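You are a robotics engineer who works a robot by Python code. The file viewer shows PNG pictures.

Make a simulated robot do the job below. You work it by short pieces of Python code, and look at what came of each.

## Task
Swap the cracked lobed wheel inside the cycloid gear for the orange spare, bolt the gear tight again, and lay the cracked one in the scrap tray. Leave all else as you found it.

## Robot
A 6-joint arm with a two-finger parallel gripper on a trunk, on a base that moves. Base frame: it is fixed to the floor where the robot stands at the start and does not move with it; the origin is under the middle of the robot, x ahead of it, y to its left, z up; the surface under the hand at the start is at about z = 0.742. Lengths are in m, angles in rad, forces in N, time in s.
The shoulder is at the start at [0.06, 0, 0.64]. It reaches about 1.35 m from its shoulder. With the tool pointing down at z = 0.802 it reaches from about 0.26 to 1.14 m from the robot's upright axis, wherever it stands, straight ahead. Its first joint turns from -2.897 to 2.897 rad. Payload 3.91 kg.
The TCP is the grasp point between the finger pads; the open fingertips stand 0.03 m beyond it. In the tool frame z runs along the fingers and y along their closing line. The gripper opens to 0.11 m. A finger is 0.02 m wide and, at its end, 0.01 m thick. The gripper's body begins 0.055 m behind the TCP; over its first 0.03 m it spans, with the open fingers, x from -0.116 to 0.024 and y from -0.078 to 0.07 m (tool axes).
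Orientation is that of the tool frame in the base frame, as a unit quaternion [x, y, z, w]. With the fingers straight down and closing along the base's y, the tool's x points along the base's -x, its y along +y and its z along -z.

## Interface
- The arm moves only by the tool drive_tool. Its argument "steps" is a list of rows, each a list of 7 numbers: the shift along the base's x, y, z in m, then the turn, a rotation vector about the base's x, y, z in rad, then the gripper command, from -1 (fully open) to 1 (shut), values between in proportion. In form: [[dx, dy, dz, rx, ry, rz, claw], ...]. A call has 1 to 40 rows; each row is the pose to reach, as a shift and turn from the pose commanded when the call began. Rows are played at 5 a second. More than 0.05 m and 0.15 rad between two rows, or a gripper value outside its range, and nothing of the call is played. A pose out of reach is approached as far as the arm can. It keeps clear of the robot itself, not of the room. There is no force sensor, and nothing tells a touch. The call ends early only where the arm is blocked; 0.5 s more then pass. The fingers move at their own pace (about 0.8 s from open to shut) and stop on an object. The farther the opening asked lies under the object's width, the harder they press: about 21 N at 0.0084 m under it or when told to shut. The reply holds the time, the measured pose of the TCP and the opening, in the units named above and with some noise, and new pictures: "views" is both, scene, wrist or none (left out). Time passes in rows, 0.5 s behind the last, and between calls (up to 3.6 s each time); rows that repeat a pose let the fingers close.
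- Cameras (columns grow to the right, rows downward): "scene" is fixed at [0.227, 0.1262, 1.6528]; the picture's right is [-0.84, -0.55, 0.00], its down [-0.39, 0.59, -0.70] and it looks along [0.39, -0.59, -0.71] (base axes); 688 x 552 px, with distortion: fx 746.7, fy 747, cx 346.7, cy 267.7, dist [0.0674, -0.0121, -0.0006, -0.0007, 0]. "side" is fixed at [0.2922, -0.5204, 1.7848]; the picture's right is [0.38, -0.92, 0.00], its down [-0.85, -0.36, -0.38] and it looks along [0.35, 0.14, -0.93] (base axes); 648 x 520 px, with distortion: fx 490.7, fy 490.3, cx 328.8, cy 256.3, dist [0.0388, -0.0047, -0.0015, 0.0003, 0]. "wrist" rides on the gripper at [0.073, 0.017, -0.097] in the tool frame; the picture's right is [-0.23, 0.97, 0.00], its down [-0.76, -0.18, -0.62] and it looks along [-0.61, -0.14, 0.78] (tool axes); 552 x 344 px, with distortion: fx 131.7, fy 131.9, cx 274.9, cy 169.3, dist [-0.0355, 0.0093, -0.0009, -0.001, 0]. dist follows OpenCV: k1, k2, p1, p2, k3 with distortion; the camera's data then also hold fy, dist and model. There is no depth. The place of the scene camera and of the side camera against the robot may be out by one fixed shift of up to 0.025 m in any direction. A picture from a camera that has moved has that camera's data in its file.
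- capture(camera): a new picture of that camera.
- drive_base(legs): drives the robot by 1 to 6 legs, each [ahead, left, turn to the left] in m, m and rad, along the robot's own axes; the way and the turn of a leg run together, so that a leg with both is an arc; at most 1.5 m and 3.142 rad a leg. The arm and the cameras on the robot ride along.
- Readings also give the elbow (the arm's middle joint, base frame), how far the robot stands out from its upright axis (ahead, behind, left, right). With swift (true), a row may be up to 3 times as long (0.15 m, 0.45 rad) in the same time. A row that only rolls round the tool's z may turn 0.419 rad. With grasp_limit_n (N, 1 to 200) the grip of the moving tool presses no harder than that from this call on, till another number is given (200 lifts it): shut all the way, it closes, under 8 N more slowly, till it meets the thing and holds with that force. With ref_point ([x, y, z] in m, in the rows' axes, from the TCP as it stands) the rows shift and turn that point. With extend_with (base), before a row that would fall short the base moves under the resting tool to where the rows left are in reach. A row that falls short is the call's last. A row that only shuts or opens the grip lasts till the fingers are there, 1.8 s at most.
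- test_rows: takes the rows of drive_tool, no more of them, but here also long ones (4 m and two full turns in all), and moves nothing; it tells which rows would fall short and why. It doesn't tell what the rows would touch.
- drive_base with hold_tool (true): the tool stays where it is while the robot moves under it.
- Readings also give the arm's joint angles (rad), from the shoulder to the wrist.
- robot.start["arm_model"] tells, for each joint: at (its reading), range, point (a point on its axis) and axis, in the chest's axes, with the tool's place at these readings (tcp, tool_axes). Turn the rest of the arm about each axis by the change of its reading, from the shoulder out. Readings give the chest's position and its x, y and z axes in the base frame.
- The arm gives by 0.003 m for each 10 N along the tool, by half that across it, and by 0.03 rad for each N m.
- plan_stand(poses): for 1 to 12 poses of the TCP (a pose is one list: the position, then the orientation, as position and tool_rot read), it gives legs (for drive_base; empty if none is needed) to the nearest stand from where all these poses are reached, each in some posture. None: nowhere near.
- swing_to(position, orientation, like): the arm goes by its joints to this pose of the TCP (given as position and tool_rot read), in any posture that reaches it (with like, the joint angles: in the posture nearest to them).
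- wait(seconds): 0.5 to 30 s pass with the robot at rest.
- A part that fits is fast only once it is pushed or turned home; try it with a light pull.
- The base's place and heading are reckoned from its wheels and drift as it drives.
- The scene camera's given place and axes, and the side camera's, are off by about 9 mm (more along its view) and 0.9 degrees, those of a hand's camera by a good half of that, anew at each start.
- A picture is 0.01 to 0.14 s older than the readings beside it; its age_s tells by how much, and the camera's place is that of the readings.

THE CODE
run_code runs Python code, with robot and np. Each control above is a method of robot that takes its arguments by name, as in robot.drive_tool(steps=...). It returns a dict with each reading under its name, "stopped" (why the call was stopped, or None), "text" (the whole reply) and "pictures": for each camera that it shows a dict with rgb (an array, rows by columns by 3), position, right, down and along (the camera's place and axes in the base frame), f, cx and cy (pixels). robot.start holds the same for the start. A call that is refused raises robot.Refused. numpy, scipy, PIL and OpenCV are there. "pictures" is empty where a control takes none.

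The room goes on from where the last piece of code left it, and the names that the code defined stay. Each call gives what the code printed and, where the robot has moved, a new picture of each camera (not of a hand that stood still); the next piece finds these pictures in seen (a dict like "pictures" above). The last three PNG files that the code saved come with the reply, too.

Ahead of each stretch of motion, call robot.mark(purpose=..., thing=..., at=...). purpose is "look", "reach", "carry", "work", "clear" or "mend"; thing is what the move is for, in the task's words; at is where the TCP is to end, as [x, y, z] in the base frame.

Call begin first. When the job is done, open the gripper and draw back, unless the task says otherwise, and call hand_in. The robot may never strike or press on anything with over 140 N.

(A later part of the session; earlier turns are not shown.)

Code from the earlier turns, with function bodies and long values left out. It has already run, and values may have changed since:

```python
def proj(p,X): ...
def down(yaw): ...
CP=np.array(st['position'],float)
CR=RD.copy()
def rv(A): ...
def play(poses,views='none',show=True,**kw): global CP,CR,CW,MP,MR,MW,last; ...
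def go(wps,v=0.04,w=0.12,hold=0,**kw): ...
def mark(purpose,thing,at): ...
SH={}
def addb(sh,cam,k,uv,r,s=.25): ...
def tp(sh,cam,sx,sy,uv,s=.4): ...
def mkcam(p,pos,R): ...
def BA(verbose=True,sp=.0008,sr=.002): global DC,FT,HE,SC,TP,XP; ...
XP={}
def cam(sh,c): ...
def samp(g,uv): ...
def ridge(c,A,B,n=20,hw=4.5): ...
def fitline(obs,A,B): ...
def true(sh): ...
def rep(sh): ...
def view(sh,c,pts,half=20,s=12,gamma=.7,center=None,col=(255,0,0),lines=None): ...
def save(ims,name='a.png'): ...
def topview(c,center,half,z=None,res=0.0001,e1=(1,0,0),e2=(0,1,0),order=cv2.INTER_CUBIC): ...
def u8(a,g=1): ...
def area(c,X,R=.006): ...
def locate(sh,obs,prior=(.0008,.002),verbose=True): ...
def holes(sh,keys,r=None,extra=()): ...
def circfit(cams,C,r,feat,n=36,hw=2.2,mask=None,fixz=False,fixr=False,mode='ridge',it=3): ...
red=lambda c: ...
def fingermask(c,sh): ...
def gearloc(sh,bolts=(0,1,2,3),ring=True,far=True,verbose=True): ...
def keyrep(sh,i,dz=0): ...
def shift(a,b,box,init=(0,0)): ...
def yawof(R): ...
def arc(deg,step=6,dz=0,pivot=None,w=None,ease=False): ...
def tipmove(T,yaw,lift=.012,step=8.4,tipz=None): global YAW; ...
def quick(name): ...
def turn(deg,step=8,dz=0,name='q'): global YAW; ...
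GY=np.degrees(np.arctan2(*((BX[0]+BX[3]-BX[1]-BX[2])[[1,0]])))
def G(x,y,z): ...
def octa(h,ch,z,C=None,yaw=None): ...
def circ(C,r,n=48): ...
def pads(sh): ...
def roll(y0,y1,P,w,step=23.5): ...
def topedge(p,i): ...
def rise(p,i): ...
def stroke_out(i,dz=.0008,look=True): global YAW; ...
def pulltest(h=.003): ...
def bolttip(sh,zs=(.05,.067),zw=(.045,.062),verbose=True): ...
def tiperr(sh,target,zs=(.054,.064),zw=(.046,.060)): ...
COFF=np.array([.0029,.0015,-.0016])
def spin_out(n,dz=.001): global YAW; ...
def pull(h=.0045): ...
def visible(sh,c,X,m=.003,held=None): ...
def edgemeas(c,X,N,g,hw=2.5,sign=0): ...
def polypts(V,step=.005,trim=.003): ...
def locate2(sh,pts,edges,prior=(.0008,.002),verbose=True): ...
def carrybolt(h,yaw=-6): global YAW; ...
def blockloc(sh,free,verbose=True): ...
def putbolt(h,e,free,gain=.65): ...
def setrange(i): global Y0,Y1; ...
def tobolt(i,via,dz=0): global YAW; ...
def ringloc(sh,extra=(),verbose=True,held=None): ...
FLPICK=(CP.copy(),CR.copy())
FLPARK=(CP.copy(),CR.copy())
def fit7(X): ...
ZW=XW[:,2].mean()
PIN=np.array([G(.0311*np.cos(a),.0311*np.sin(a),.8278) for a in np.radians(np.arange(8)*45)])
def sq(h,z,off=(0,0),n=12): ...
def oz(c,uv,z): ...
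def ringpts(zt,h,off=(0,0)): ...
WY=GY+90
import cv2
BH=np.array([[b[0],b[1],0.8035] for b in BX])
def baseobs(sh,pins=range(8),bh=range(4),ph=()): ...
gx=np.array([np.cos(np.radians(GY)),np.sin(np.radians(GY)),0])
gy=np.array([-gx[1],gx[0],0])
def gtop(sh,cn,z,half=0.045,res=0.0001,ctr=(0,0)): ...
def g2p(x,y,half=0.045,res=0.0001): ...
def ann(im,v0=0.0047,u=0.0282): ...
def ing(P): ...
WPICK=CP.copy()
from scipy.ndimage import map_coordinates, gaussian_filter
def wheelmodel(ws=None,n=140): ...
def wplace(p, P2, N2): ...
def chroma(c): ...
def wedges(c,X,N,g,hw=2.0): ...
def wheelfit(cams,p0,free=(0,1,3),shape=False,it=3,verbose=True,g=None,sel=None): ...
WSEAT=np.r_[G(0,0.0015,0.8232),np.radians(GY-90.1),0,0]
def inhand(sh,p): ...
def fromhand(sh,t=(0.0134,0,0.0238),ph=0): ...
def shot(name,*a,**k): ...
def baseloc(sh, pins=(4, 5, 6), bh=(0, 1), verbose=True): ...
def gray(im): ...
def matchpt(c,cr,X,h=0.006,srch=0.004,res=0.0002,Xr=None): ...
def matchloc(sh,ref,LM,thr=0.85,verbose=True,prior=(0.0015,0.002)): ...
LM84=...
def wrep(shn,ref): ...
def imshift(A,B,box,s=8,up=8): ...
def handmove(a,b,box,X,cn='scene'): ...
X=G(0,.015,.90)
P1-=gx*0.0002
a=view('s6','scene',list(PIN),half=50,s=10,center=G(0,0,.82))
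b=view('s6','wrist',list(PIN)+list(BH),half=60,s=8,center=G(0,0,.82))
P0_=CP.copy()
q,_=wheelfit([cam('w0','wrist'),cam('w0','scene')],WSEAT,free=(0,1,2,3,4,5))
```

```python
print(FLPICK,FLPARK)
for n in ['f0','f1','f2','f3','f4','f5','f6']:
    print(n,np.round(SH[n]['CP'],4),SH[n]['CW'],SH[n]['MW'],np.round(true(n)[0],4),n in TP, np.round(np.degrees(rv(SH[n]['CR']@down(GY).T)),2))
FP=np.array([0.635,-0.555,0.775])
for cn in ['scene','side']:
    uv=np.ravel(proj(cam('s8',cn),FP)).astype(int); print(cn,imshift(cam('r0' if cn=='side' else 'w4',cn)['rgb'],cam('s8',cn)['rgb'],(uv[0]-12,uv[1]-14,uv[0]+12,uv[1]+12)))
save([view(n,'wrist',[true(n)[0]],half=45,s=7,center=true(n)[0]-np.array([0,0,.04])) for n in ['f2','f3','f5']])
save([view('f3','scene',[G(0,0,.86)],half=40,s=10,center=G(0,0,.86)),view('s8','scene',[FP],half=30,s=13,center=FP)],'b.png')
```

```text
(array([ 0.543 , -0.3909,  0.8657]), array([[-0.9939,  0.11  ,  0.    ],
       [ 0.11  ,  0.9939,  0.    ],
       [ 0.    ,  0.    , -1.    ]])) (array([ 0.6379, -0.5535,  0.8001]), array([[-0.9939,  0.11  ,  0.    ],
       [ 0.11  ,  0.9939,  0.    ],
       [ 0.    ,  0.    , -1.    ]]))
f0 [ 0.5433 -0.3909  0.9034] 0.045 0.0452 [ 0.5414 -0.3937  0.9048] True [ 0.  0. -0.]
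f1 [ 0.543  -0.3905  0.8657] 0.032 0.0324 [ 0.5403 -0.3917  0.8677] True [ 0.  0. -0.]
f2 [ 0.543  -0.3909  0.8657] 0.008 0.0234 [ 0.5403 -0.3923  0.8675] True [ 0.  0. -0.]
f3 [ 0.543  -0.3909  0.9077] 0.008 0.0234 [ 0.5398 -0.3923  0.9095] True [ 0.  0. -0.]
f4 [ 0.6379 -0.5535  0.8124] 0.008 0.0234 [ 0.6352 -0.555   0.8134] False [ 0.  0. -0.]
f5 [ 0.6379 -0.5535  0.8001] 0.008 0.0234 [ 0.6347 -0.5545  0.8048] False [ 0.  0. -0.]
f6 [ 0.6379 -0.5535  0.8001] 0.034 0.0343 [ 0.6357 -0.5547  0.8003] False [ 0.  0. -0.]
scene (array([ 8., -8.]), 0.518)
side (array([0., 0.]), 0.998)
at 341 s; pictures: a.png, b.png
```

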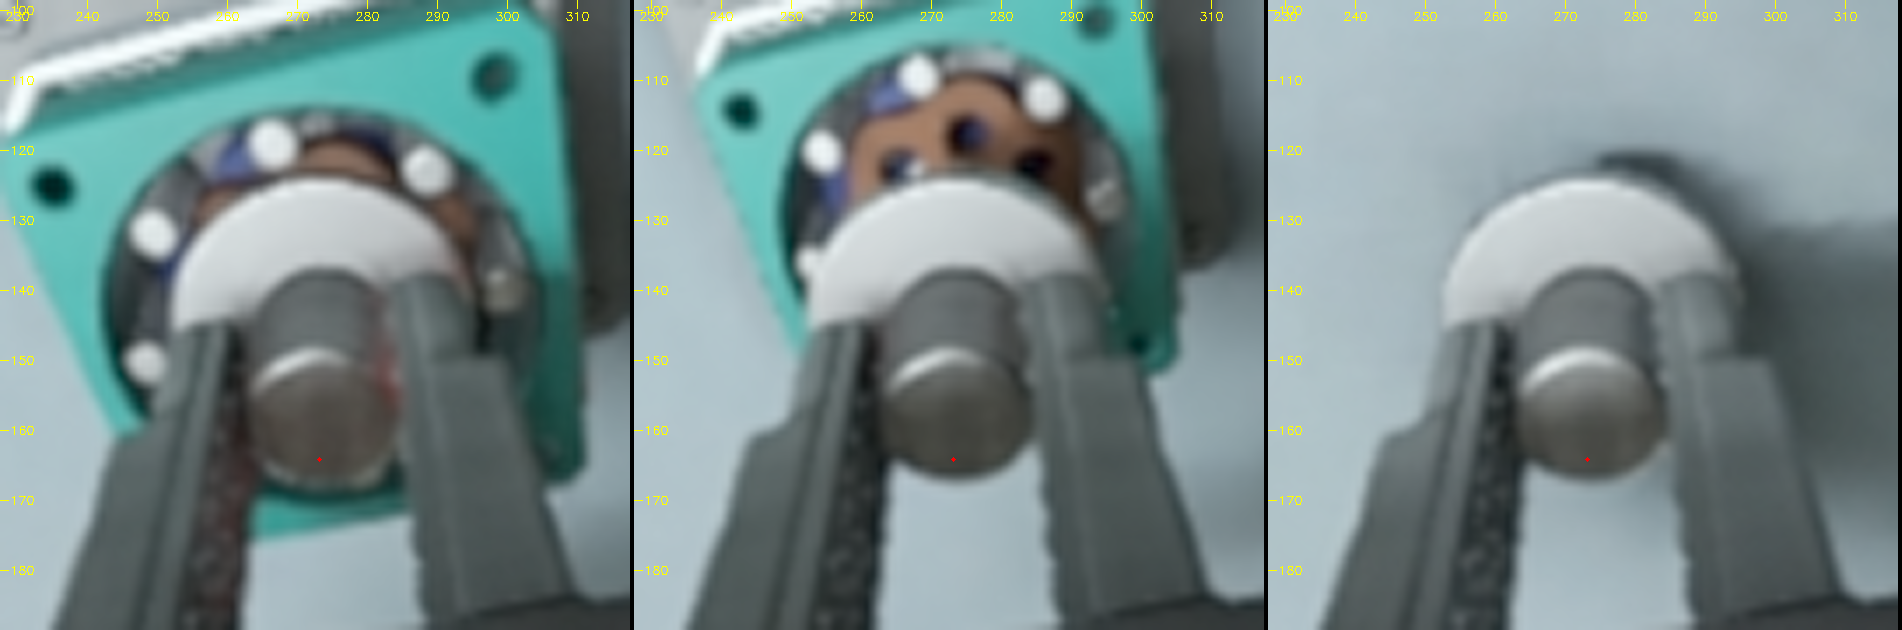

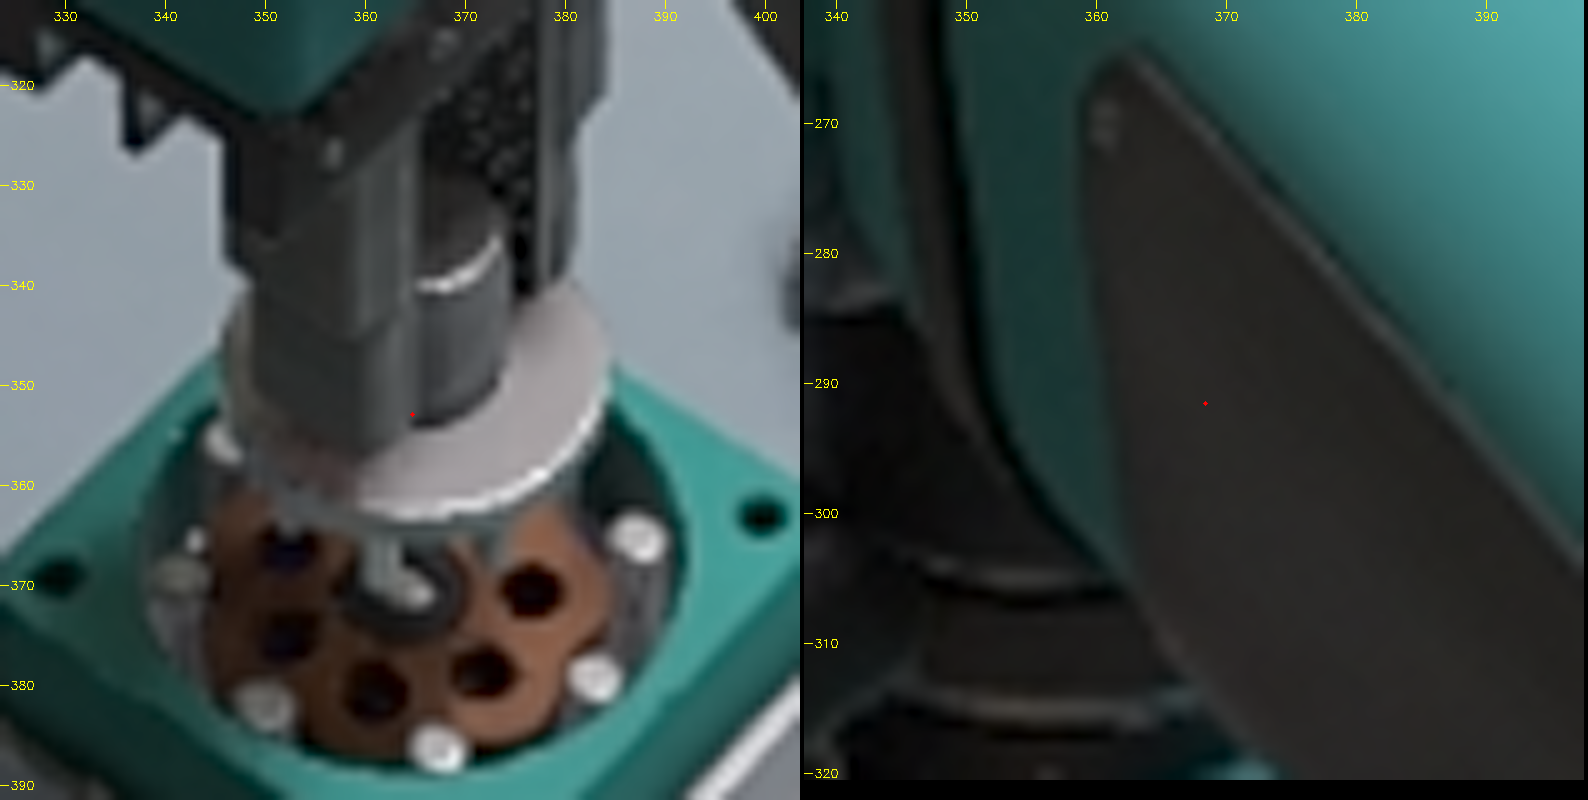

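```python
def flpins(C,ztop,ph=GY-90,zs=(0.0248,0.018)):
    return np.array([[C[0]+.0172*np.cos(np.radians(ph+k*360/7)),C[1]+.0172*np.sin(np.radians(ph+k*360/7)),ztop-d] for k in range(7) for d in zs])
FC=np.array([0.635,-0.5548,0.7673])
pts=np.vstack([flpins(FC,FC[2]),circ(FC,.0253,24)])
save([view('w4','scene',pts,half=25,s=13,center=FC-[0,0,.005]),view('r4','wrist',pts,half=42,s=8,center=FC),view('s8','wrist',pts,half=40,s=8,center=FC)])
C3=np.array([0.5398,-0.3923,0.872])
save([view('f3','scene',np.vstack([flpins(C3,C3[2]),circ(C3,.0253,24)]),half=25,s=16,center=C3-[0,0,.01]),view('w4','scene',[FC],half=25,s=16,center=FC-[0,0,.01],gamma=0.5)],'b.png')
```

```text
at 341 s; pictures: a.png, b.png
```

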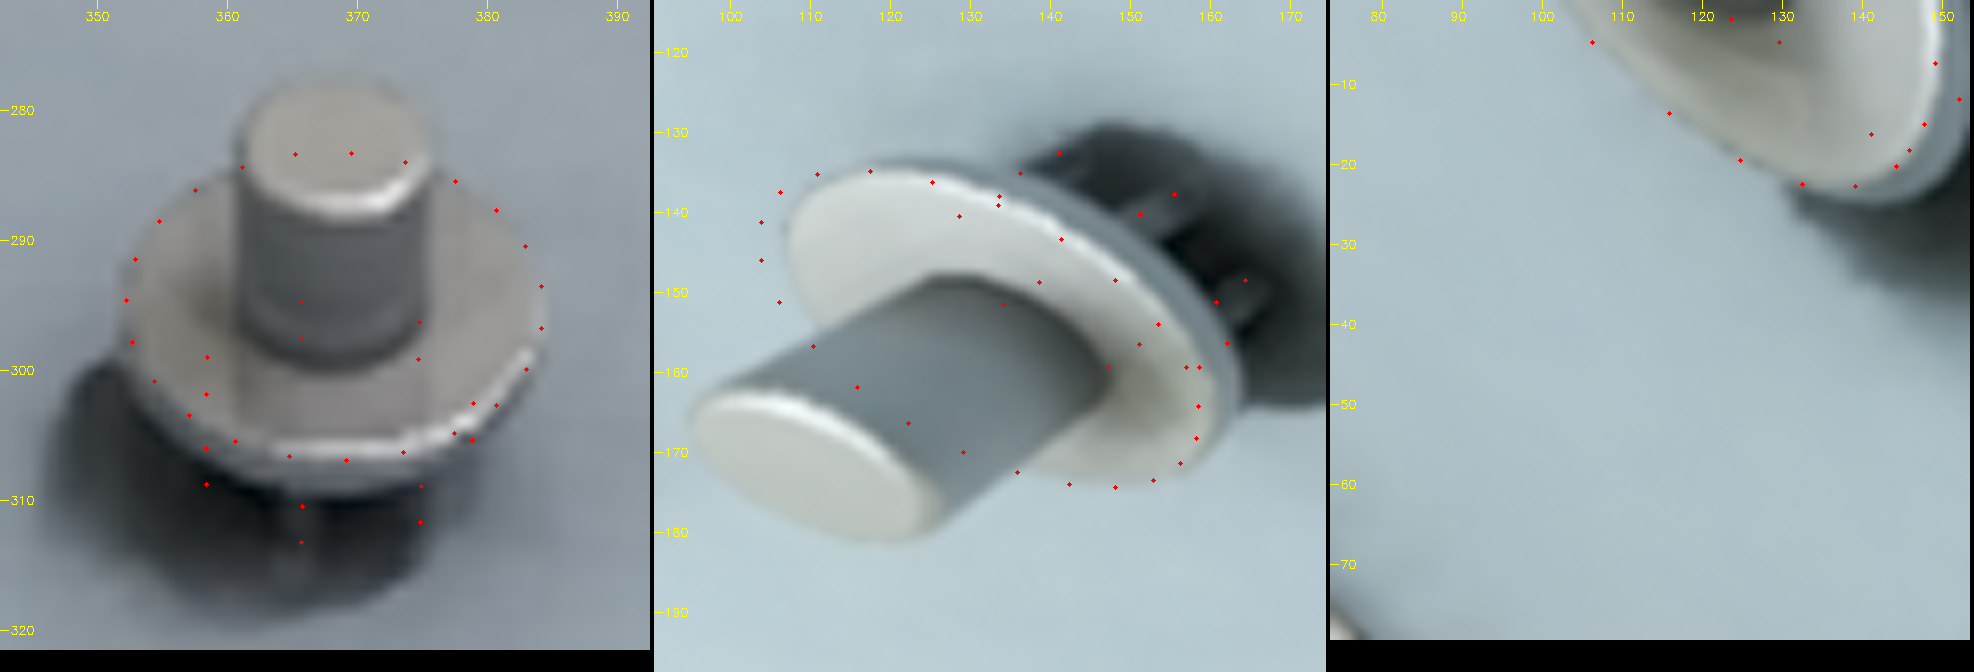

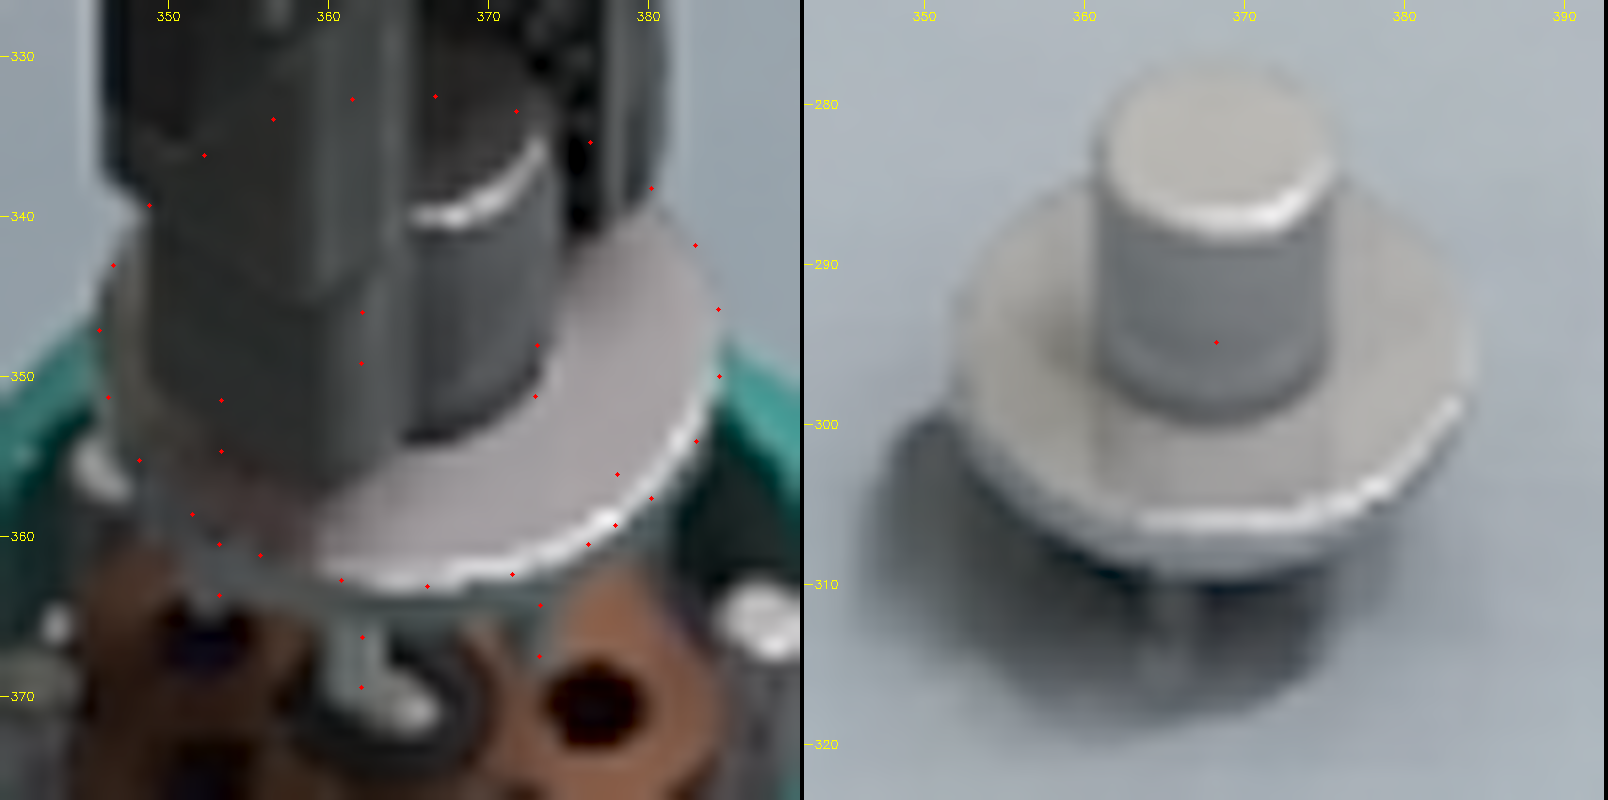

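```python
T=np.array([0.635,-0.5548,0.8048])
mark('reach','output flange of the cycloid gear',T)
A=np.array([FLPARK[0][0],FLPARK[0][1],0.8032])
go([(CP+np.array([0.015,-.03,.008]),down(WY-15),0.060,0.03),
    (A+np.array([-.01,.02,.05]),down(GY+6),0.045,0.04),
    (A+np.array([0,0,.026]),down(GY),0.042,0.025),
    (A,down(GY),0.036,0.012)],w=0.14,hold=1)
YAW=GY
shot('g0',5)
print(imshift(cam('f5','wrist')['rgb'],cam('g0','wrist')['rgb'],(262,120,284,166)),imshift(cam('f2','wrist')['rgb'],cam('g0','wrist')['rgb'],(265,132,282,162)))
c=cam('g0','wrist'); Xf=np.array([.635,-.555,.78])
print(np.array([np.ravel(proj(c,Xf+e*1e-3))-np.ravel(proj(c,Xf)) for e in (gx,gy,np.array([0,0,1.]))]))
save([view(n,'wrist',[true(n)[0]],half=45,s=9,center=true(n)[0]-np.array([0,0,.04])) for n in ['f5','g0']])
```

```text
t 344.8 pos [ 0.6361 -0.5545  0.8036] err mm [-1.8 -1.   0.4] rot mrad [ 2. -0. -2.] w 0.0357 q [0.766, 0.391, 0.0, 1.555, 0.002, 1.194, -0.656]
(array([-0.5 ,  0.75]), 0.969) (array([-0.75 ,  0.875]), 0.959)
[[ 0.2212  0.7769]
 [ 0.8872 -0.1868]
 [-0.0119  0.4608]]
at 345 s; pictures: scene, wrist, side, a.png
```

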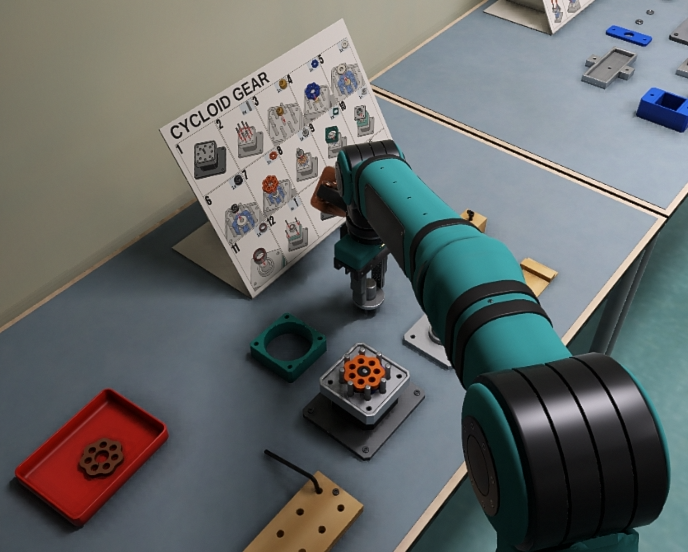

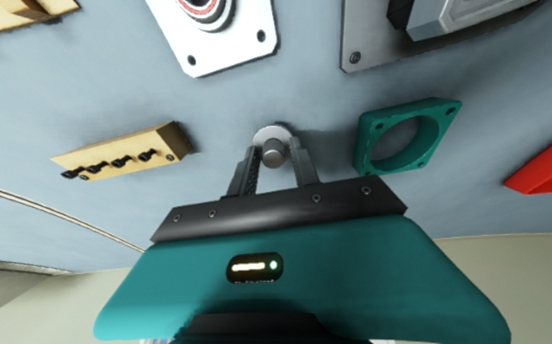

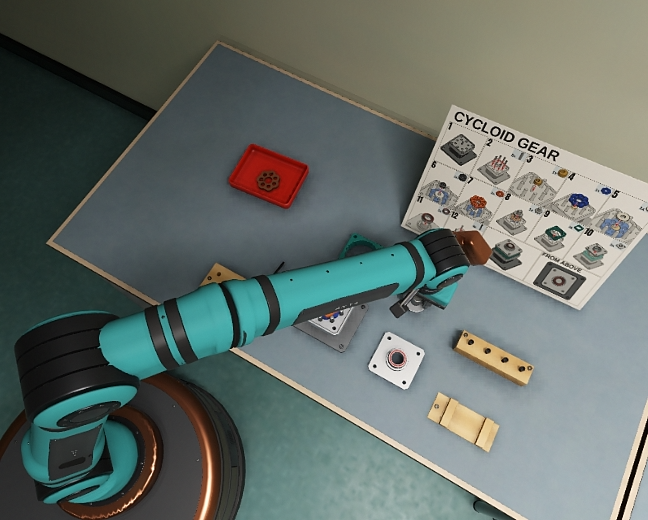

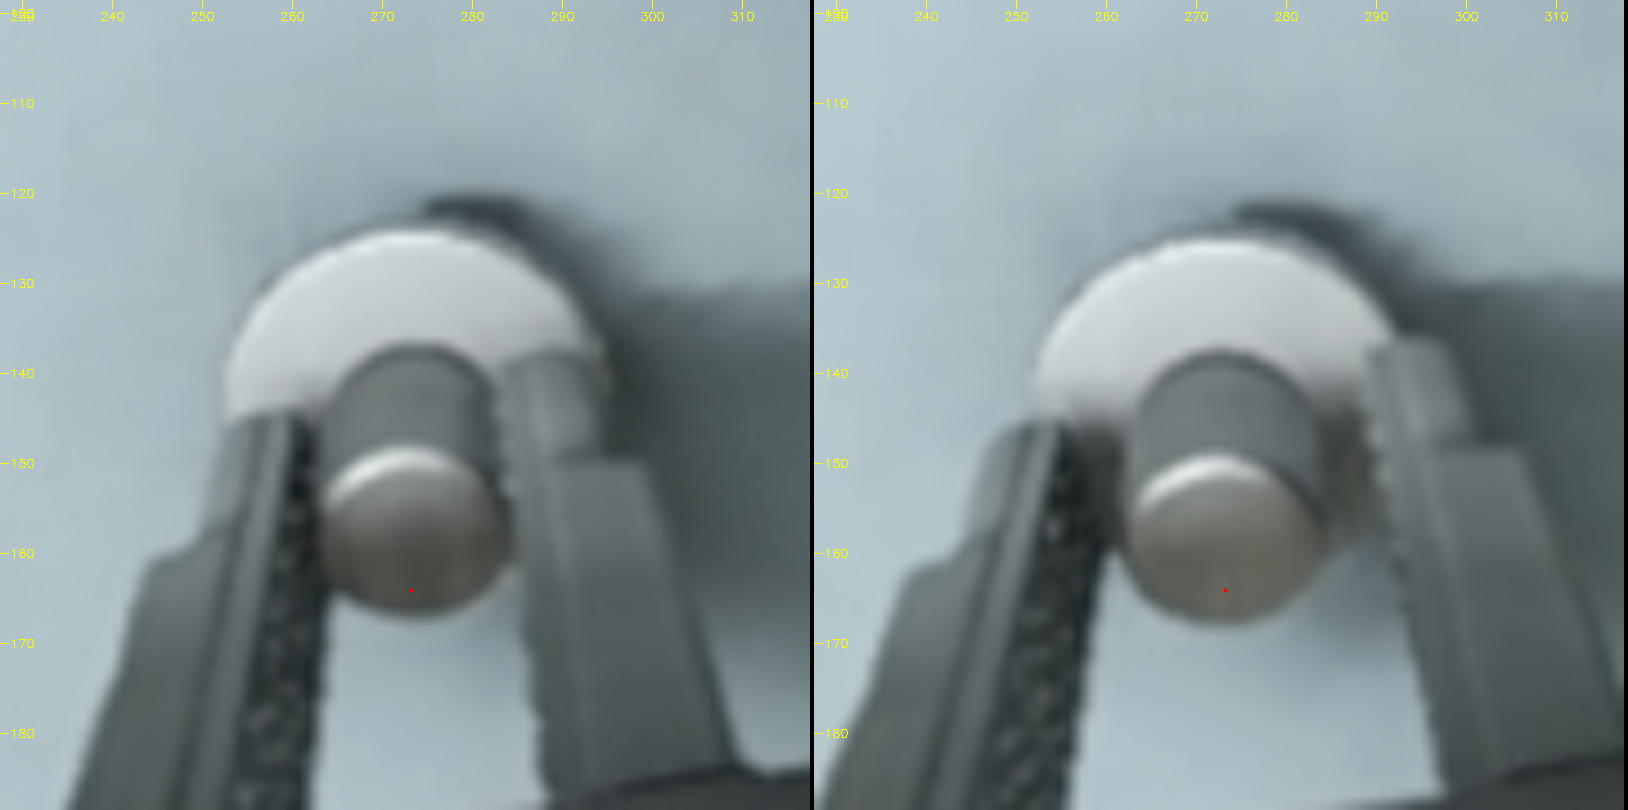

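```python
P1=CP-gy*0.0006+np.array([0,0,0.0007])
play([(P1,CR,0.031),(P1,CR,0.008),(P1,CR,0.008)])
shot('g1',4)
print(imshift(cam('f2','wrist')['rgb'],cam('g1','wrist')['rgb'],(265,132,282,162)))
mark('carry','output flange of the cycloid gear',FLPICK[0]-COFF)
A=FLPICK[0]+np.array([0,0,.026])
go([(P1+np.array([0,0,.03]),CR,0.008,0.02),
    (P1+np.array([-.012,.02,.09]),CR,0.008,0.04),
    (A+np.array([.015,-.025,.014]),CR,0.008,0.035),
    (A+np.array([0,0,.006]),CR,0.008,0.015),
    (A,CR,0.008,0.006)],hold=1)
shot('g2',6)
print(imshift(cam('f2','wrist')['rgb'],cam('g2','wrist')['rgb'],(265,132,282,162)))
C3=true('g2')[0]-np.array([0,0,.0375])
save([view('g2','scene',np.vstack([flpins(C3,C3[2]),circ(C3,.0253,24)]),half=40,s=12,center=C3-[0,0,.02]),view('g2','wrist',list(PIN)+list(BH),half=55,s=9,center=G(0,0,.83))])
```

```text
t 346.4 pos [ 0.6356 -0.5544  0.8043] err mm [-2.2 -0.3  0.4] rot mrad [ 4. -0. -2.] w 0.0233 q [0.768, 0.391, 0.0, 1.553, 0.002, 1.197, -0.658]
(array([0.25 , 0.875]), 0.975)
t 350.0 pos [ 0.541  -0.3913  0.8928] err mm [-2.  -0.4  1.1] rot mrad [ 4. -0. -2.] w 0.0233 q [0.686, 0.063, 0.0, 1.827, 0.003, 1.251, -0.576]
(array([0.125, 0.875]), 0.99)
at 350 s; pictures: scene, wrist, side, a.png
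```

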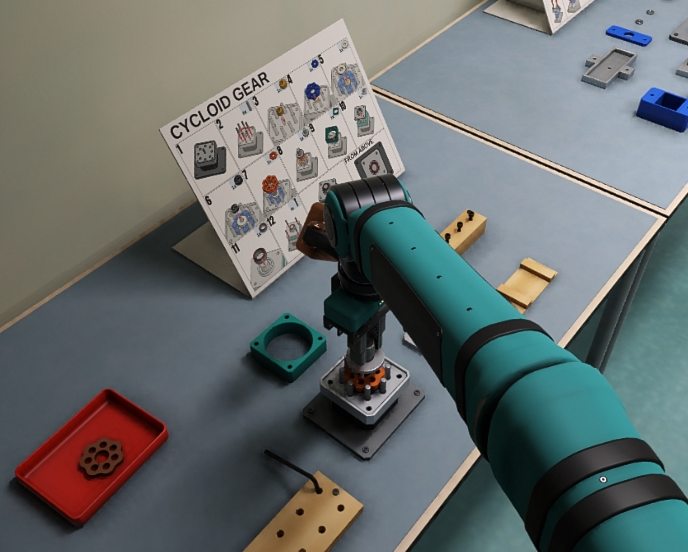

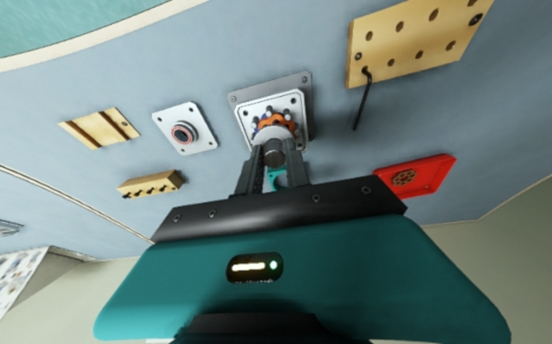

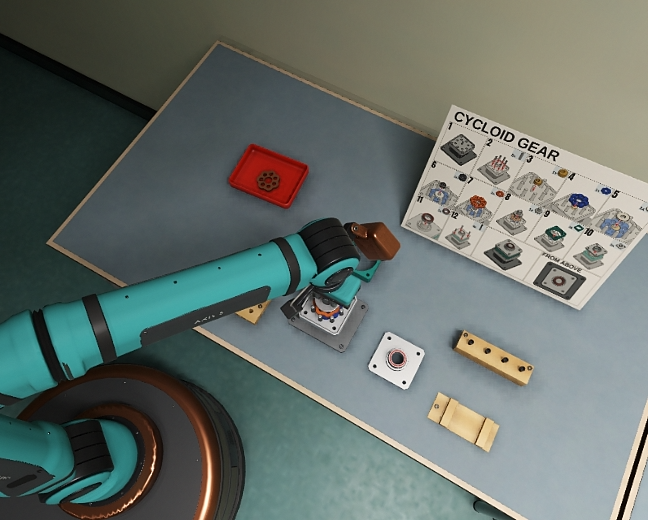

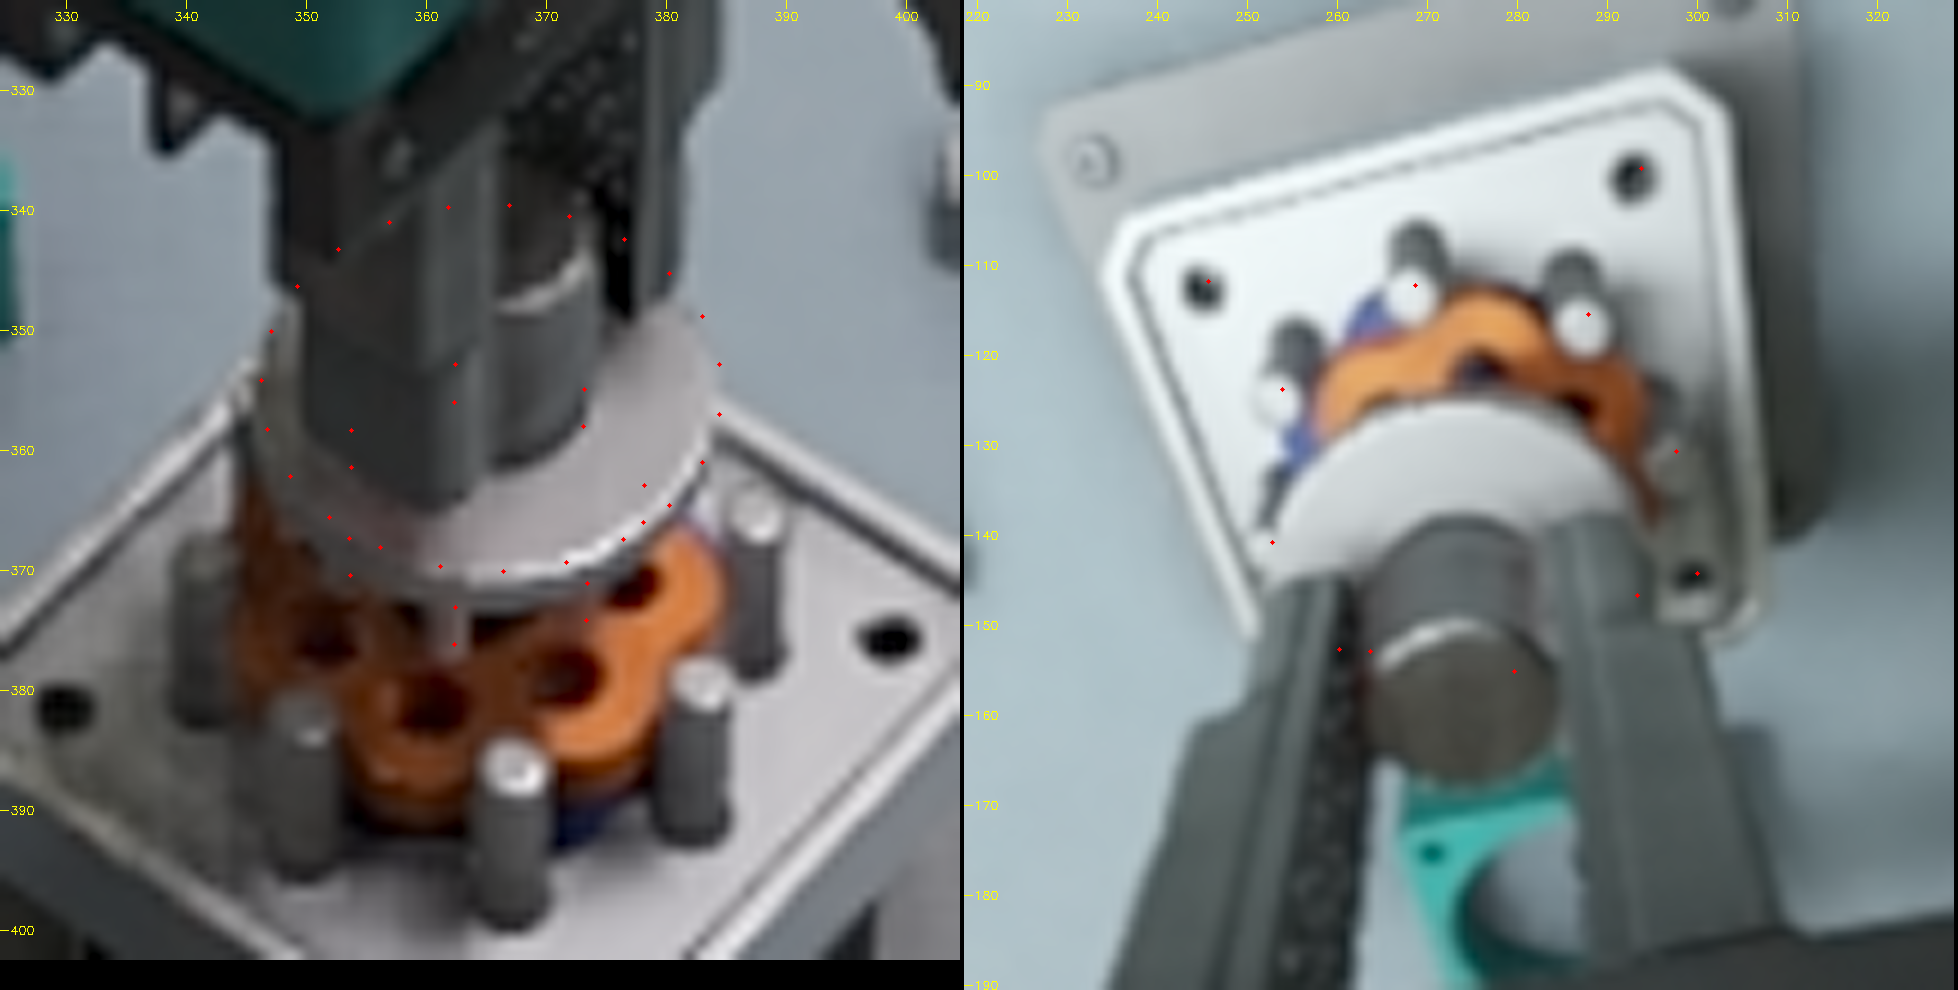

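```python
LMp=[(PIN[i],.004) for i in (3,4,5)]+[(XP['G1'],.006),(XP['G2'],.006)]
def holefix(sh,bh=(1,2,3),pins=(3,4,5)):
    TP.pop(sh,None)
    for it in range(3):
        c=cam(sh,'wrist'); obs=[]
        for i in bh:
            uv=np.ravel(proj(c,BH[i])); d=np.linalg.norm(BH[i]-c['position'])
            obs.append((BH[i],cdark(c,uv,0.0048*c['f']/d),0.2))
        TP.pop(sh,None); locate(sh,obs,prior=(0.0015,0.002),verbose=it==2)
def cdark(c,uv,r,sign=-1):
    g=gray(c['rgb']); uv=np.array(uv,float)
    for _ in range(5):
        s=np.arange(-r-1,r+1.01,.25); xx,yy=np.meshgrid(s,s); V=map_coordinates(g,[uv[1]+yy,uv[0]+xx],order=3)
        rr=np.hypot(xx,yy); bg=np.median(V[(rr>r)&(rr<r+1)]); D=sign*(V-bg); w_=np.clip(D/ D[rr<r].max(),0.2,0.55)-0.2; w_*=rr<r+.5
        uv=uv+np.array([(w_*xx).sum(),(w_*yy).sum()])/w_.sum()
    return uv
holefix('g2',bh=(1,2)); print(np.round(ing(true('g2')[0])*1e3,2))
c=cam('g2','wrist')
for i in (3,4,5):
    for ref in ['f2','f3','r0']:
        Y,s=matchpt(c,cam(ref,'wrist'),PIN[i],.0036,srch=.003); print(i,ref,np.round((ing(Y)-ing(PIN[i]))*1e3,2),round(s,2))
print('f2',np.round(ing(true('f2')[0])*1e3,2),'f3',np.round(ing(true('f3')[0])*1e3,2))
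# flange vs hand in scene
A,B=cam('f3','scene')['rgb'],cam('g2','scene')['rgb']
print('hand',imshift(A,B,(333,312,364,332),s=11),'flange',imshift(A,B,(366,336,376,356),s=11),imshift(A,B,(362,352,380,363),s=11))
c=cam('g2','scene');Xf=G(0,0,.86)
print(np.array([np.ravel(proj(c,Xf+e*1e-3))-np.ravel(proj(c,Xf)) for e in (gx,gy,np.array([0,0,1.]))]))
A,B=cam('f3','wrist')['rgb'],cam('g2','wrist')['rgb']
print('wrist shaft top',imshift(A,B,(266,146,282,156)),'shaft foot',imshift(A,B,(264,133,282,143)),'fingers',imshift(A,B,(284,140,302,165)))
A,B=cam('f5','wrist')['rgb'],cam('g1','wrist')['rgb']
print('rim',imshift(A,B,(252,121,292,135)),'left',imshift(A,B,(249,128,262,143)),'shaft top',imshift(A,B,(266,146,282,156)),imshift(A,B,(266,160,282,170)))
```

```text
locate [-0.9  1.4 -0.   0.2  0.1 -0.2] res [[-0.0, -0.0], [0.0, 0.0]]
[ -1.17  -0.14 892.78]
3 f2 [0.22 0.19 0.  ] 0.98
3 f3 [ 0.4  -0.11  0.  ] 0.98
3 r0 [0.21 0.35 0.  ] 0.98
4 f2 [0.18 0.24 0.  ] 0.87
4 f3 [0.28 0.22 0.  ] 0.89
4 r0 [0.37 0.33 0.  ] 0.94
5 f2 [0.15 0.26 0.  ] 0.77
5 f3 [0.31 0.17 0.  ] 0.68
5 r0 [0.35 0.21 0.  ] 0.75
f2 [ -0.13   0.15 867.5 ] f3 [ -0.61   0.09 909.53]
hand (array([1.25 , 8.875]), 0.994) flange (array([0.125, 7.75 ]), 0.936) (array([-0.125,  7.5  ]), 0.964)
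[[-0.5961 -0.3811]
 [-0.4739  0.4704]
 [ 0.0061 -0.4725]]
wrist shaft top (array([0.375, 0.875]), 0.964) shaft foot (array([-0.125,  0.875]), 0.996) fingers (array([-0.5  , -3.125]), 0.453)
rim (array([0.125, 0.875]), 0.993) left (array([0.25, 0.75]), 0.976) shaft top (array([0.5 , 0.75]), 0.985) (array([0.75, 0.75]), 0.997)
at 350 s; pictures: none, as the robot has not moved
```

```python
def frep(shn):
    holefix(shn,bh=(1,2)); g=ing(true(shn)[0])
    print(shn,'tcp',np.round(g*1e3,2),'cmd-true',np.round((SH[shn]['CP']-true(shn)[0])*1e3,1),'cmd-MP',np.round((SH[shn]['CP']-SH[shn]['MP'])*1e3,1),'inhand',imshift(cam('g2','wrist')['rgb'],cam(shn,'wrist')['rgb'],(264,133,282,160)))
P1=CP+gx*0.0002+gy*0.0004
go([(P1+np.array([0,0,-.003]),CR,0.008,0.003),(P1+np.array([0,0,-.012]),CR,0.008,0.003)],hold=0)
shot('g3',5); frep('g2'); frep('g3')
print('flange',imshift(cam('g2','scene')['rgb'],cam('g3','scene')['rgb'],(366,344,376,364),s=11))
save([view('g3','scene',[],half=40,s=12,center=G(0,0,.83)),view('g3','wrist',list(BH),half=55,s=9,center=G(0,0,.83))])
```

```text
t 351.7 pos [ 0.5409 -0.3917  0.881 ] err mm [-2.4 -1.1  1.3] rot mrad [ 4. -0. -2.] w 0.0233 q [0.686, 0.068, 0.0, 1.845, 0.003, 1.23, -0.574]
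locate [-0.9  1.4 -0.   0.2  0.1 -0.2] res [[-0.0, -0.0], [0.0, 0.0]]
g2 tcp [ -1.17  -0.14 892.78] cmd-true [ 3.8  1.5 -1.1] cmd-MP [ 2.   0.4 -1.1] inhand (array([0., 0.]), 1.0)
locate [-0.6  0.  -0.5  0.1  0.  -0.2] res [[0.0, -0.1], [-0.0, 0.0]]
g3 tcp [ -0.78   0.13 880.94] cmd-true [ 3.6  1.7 -1.2] cmd-MP [ 2.4  1.1 -1.3] inhand (array([0., 0.]), 0.997)
flange (array([-0.75,  5.75]), 0.974)
at 352 s; pictures: scene, wrist, side, a.png
```

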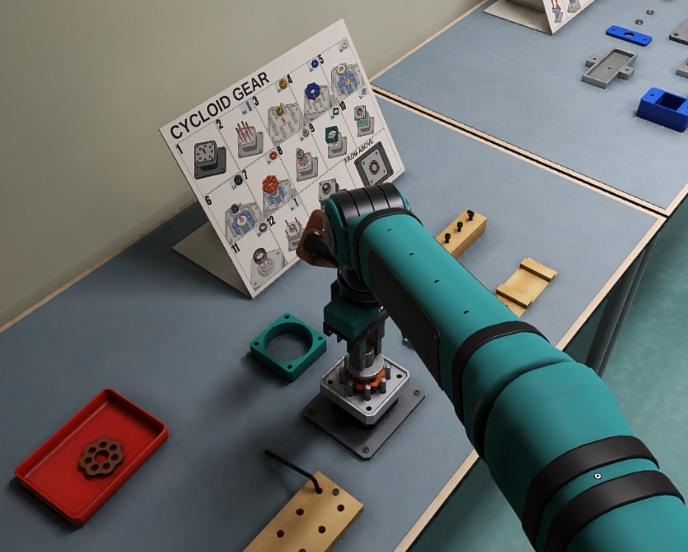

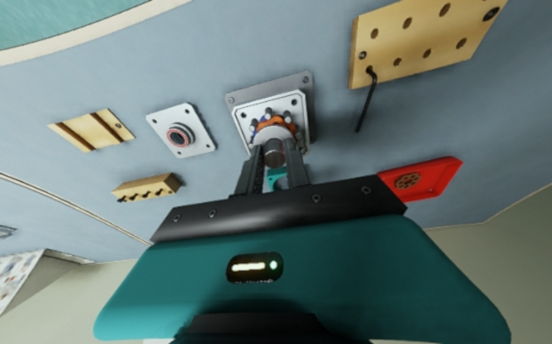

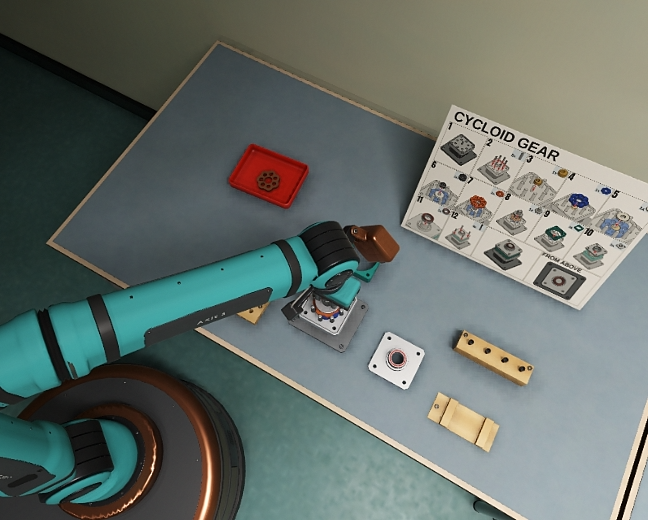

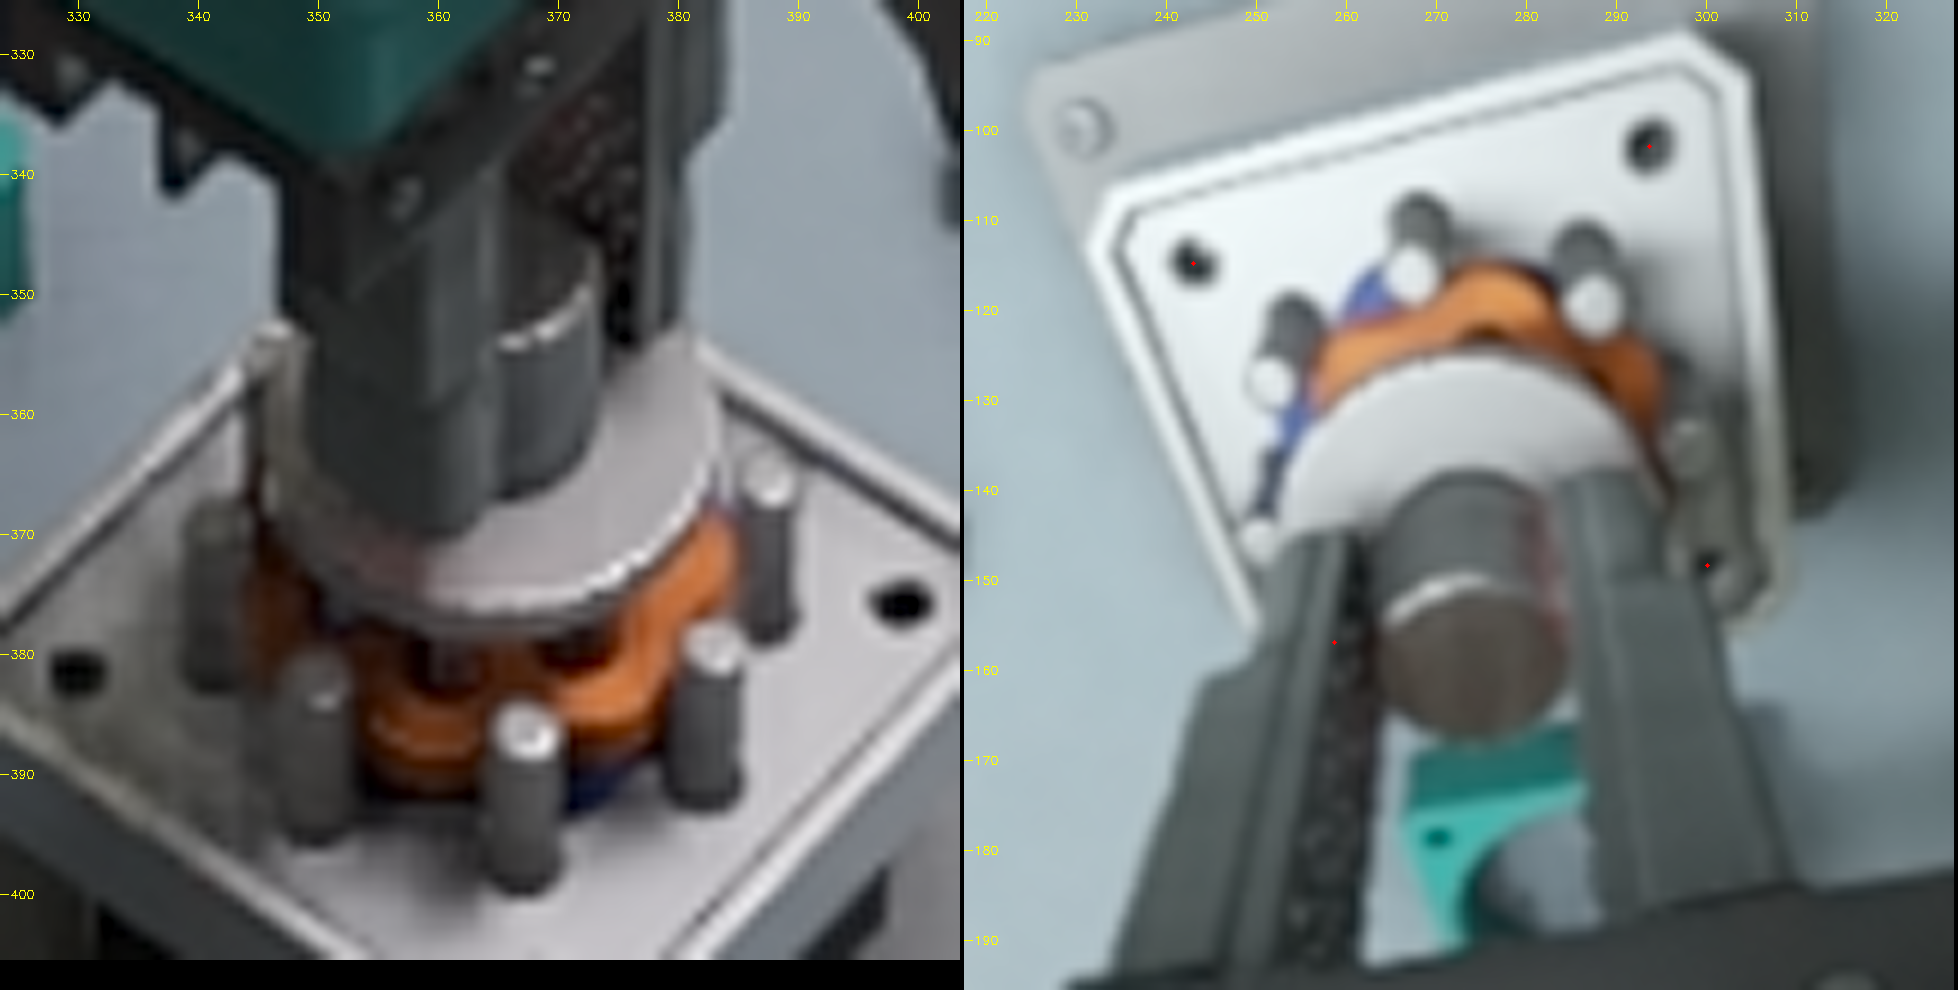

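```python
go([(CP+np.array([0,0,-.009]),CR,0.008)],v=0.003,hold=0)
shot('g4',4); frep('g4')
if (SH['g4']['CP']-SH['g4']['MP'])[2]>-0.0028:
    P1=CP.copy(); P1[2]=FLPICK[0][2]-0.0025
    mark('work','output flange of the cycloid gear',FLPICK[0]-COFF)
    go([(P1,CR,0.008)],v=0.003,hold=0)
    shot('g5',5); frep('g5')
    print('flange vs f2',imshift(cam('f2','scene')['rgb'],cam('g5','scene')['rgb'],(365,354,376,374),s=6))
    save([view('g5','scene',[],half=35,s=13,center=G(0,0,.83)),view('f2','scene',[],half=35,s=13,center=G(0,0,.83))])
```

```text
t 353.0 pos [ 0.5415 -0.3916  0.8715] err mm [-1.8 -1.   0.8] rot mrad [ 4. -0. -2.] w 0.0233 q [0.684, 0.072, 0.0, 1.857, 0.003, 1.213, -0.574]
locate [-0.2 -1.5  0.1 -0.1  0.  -0.2] res [[-0.0, -0.0], [-0.0, 0.0]]
g4 tcp [ -0.9    0.33 871.98] cmd-true [ 3.7  1.5 -1.3] cmd-MP [ 1.8  1.  -0.8] inhand (array([0., 0.]), 0.995)
t 353.9 pos [ 0.5409 -0.3917  0.8683] err mm [-2.4 -1.1  5.1] rot mrad [ 4. -0. -2.] w 0.0233 q [0.684, 0.073, 0.0, 1.862, 0.003, 1.206, -0.574]
locate [-0.5  0.  -0.3  0.1  0.  -0.2] res [[-0.0, -0.0], [-0.0, 0.0]]
g5 tcp [ -0.92   0.63 867.48] cmd-true [ 3.7  1.1 -4.3] cmd-MP [ 2.4  1.1 -5.1] inhand (array([0.125, 0.   ]), 0.994)
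flange vs f2 (array([-0.125,  0.125]), 0.959)
at 354 s; pictures: scene, wrist, side, a.png
```

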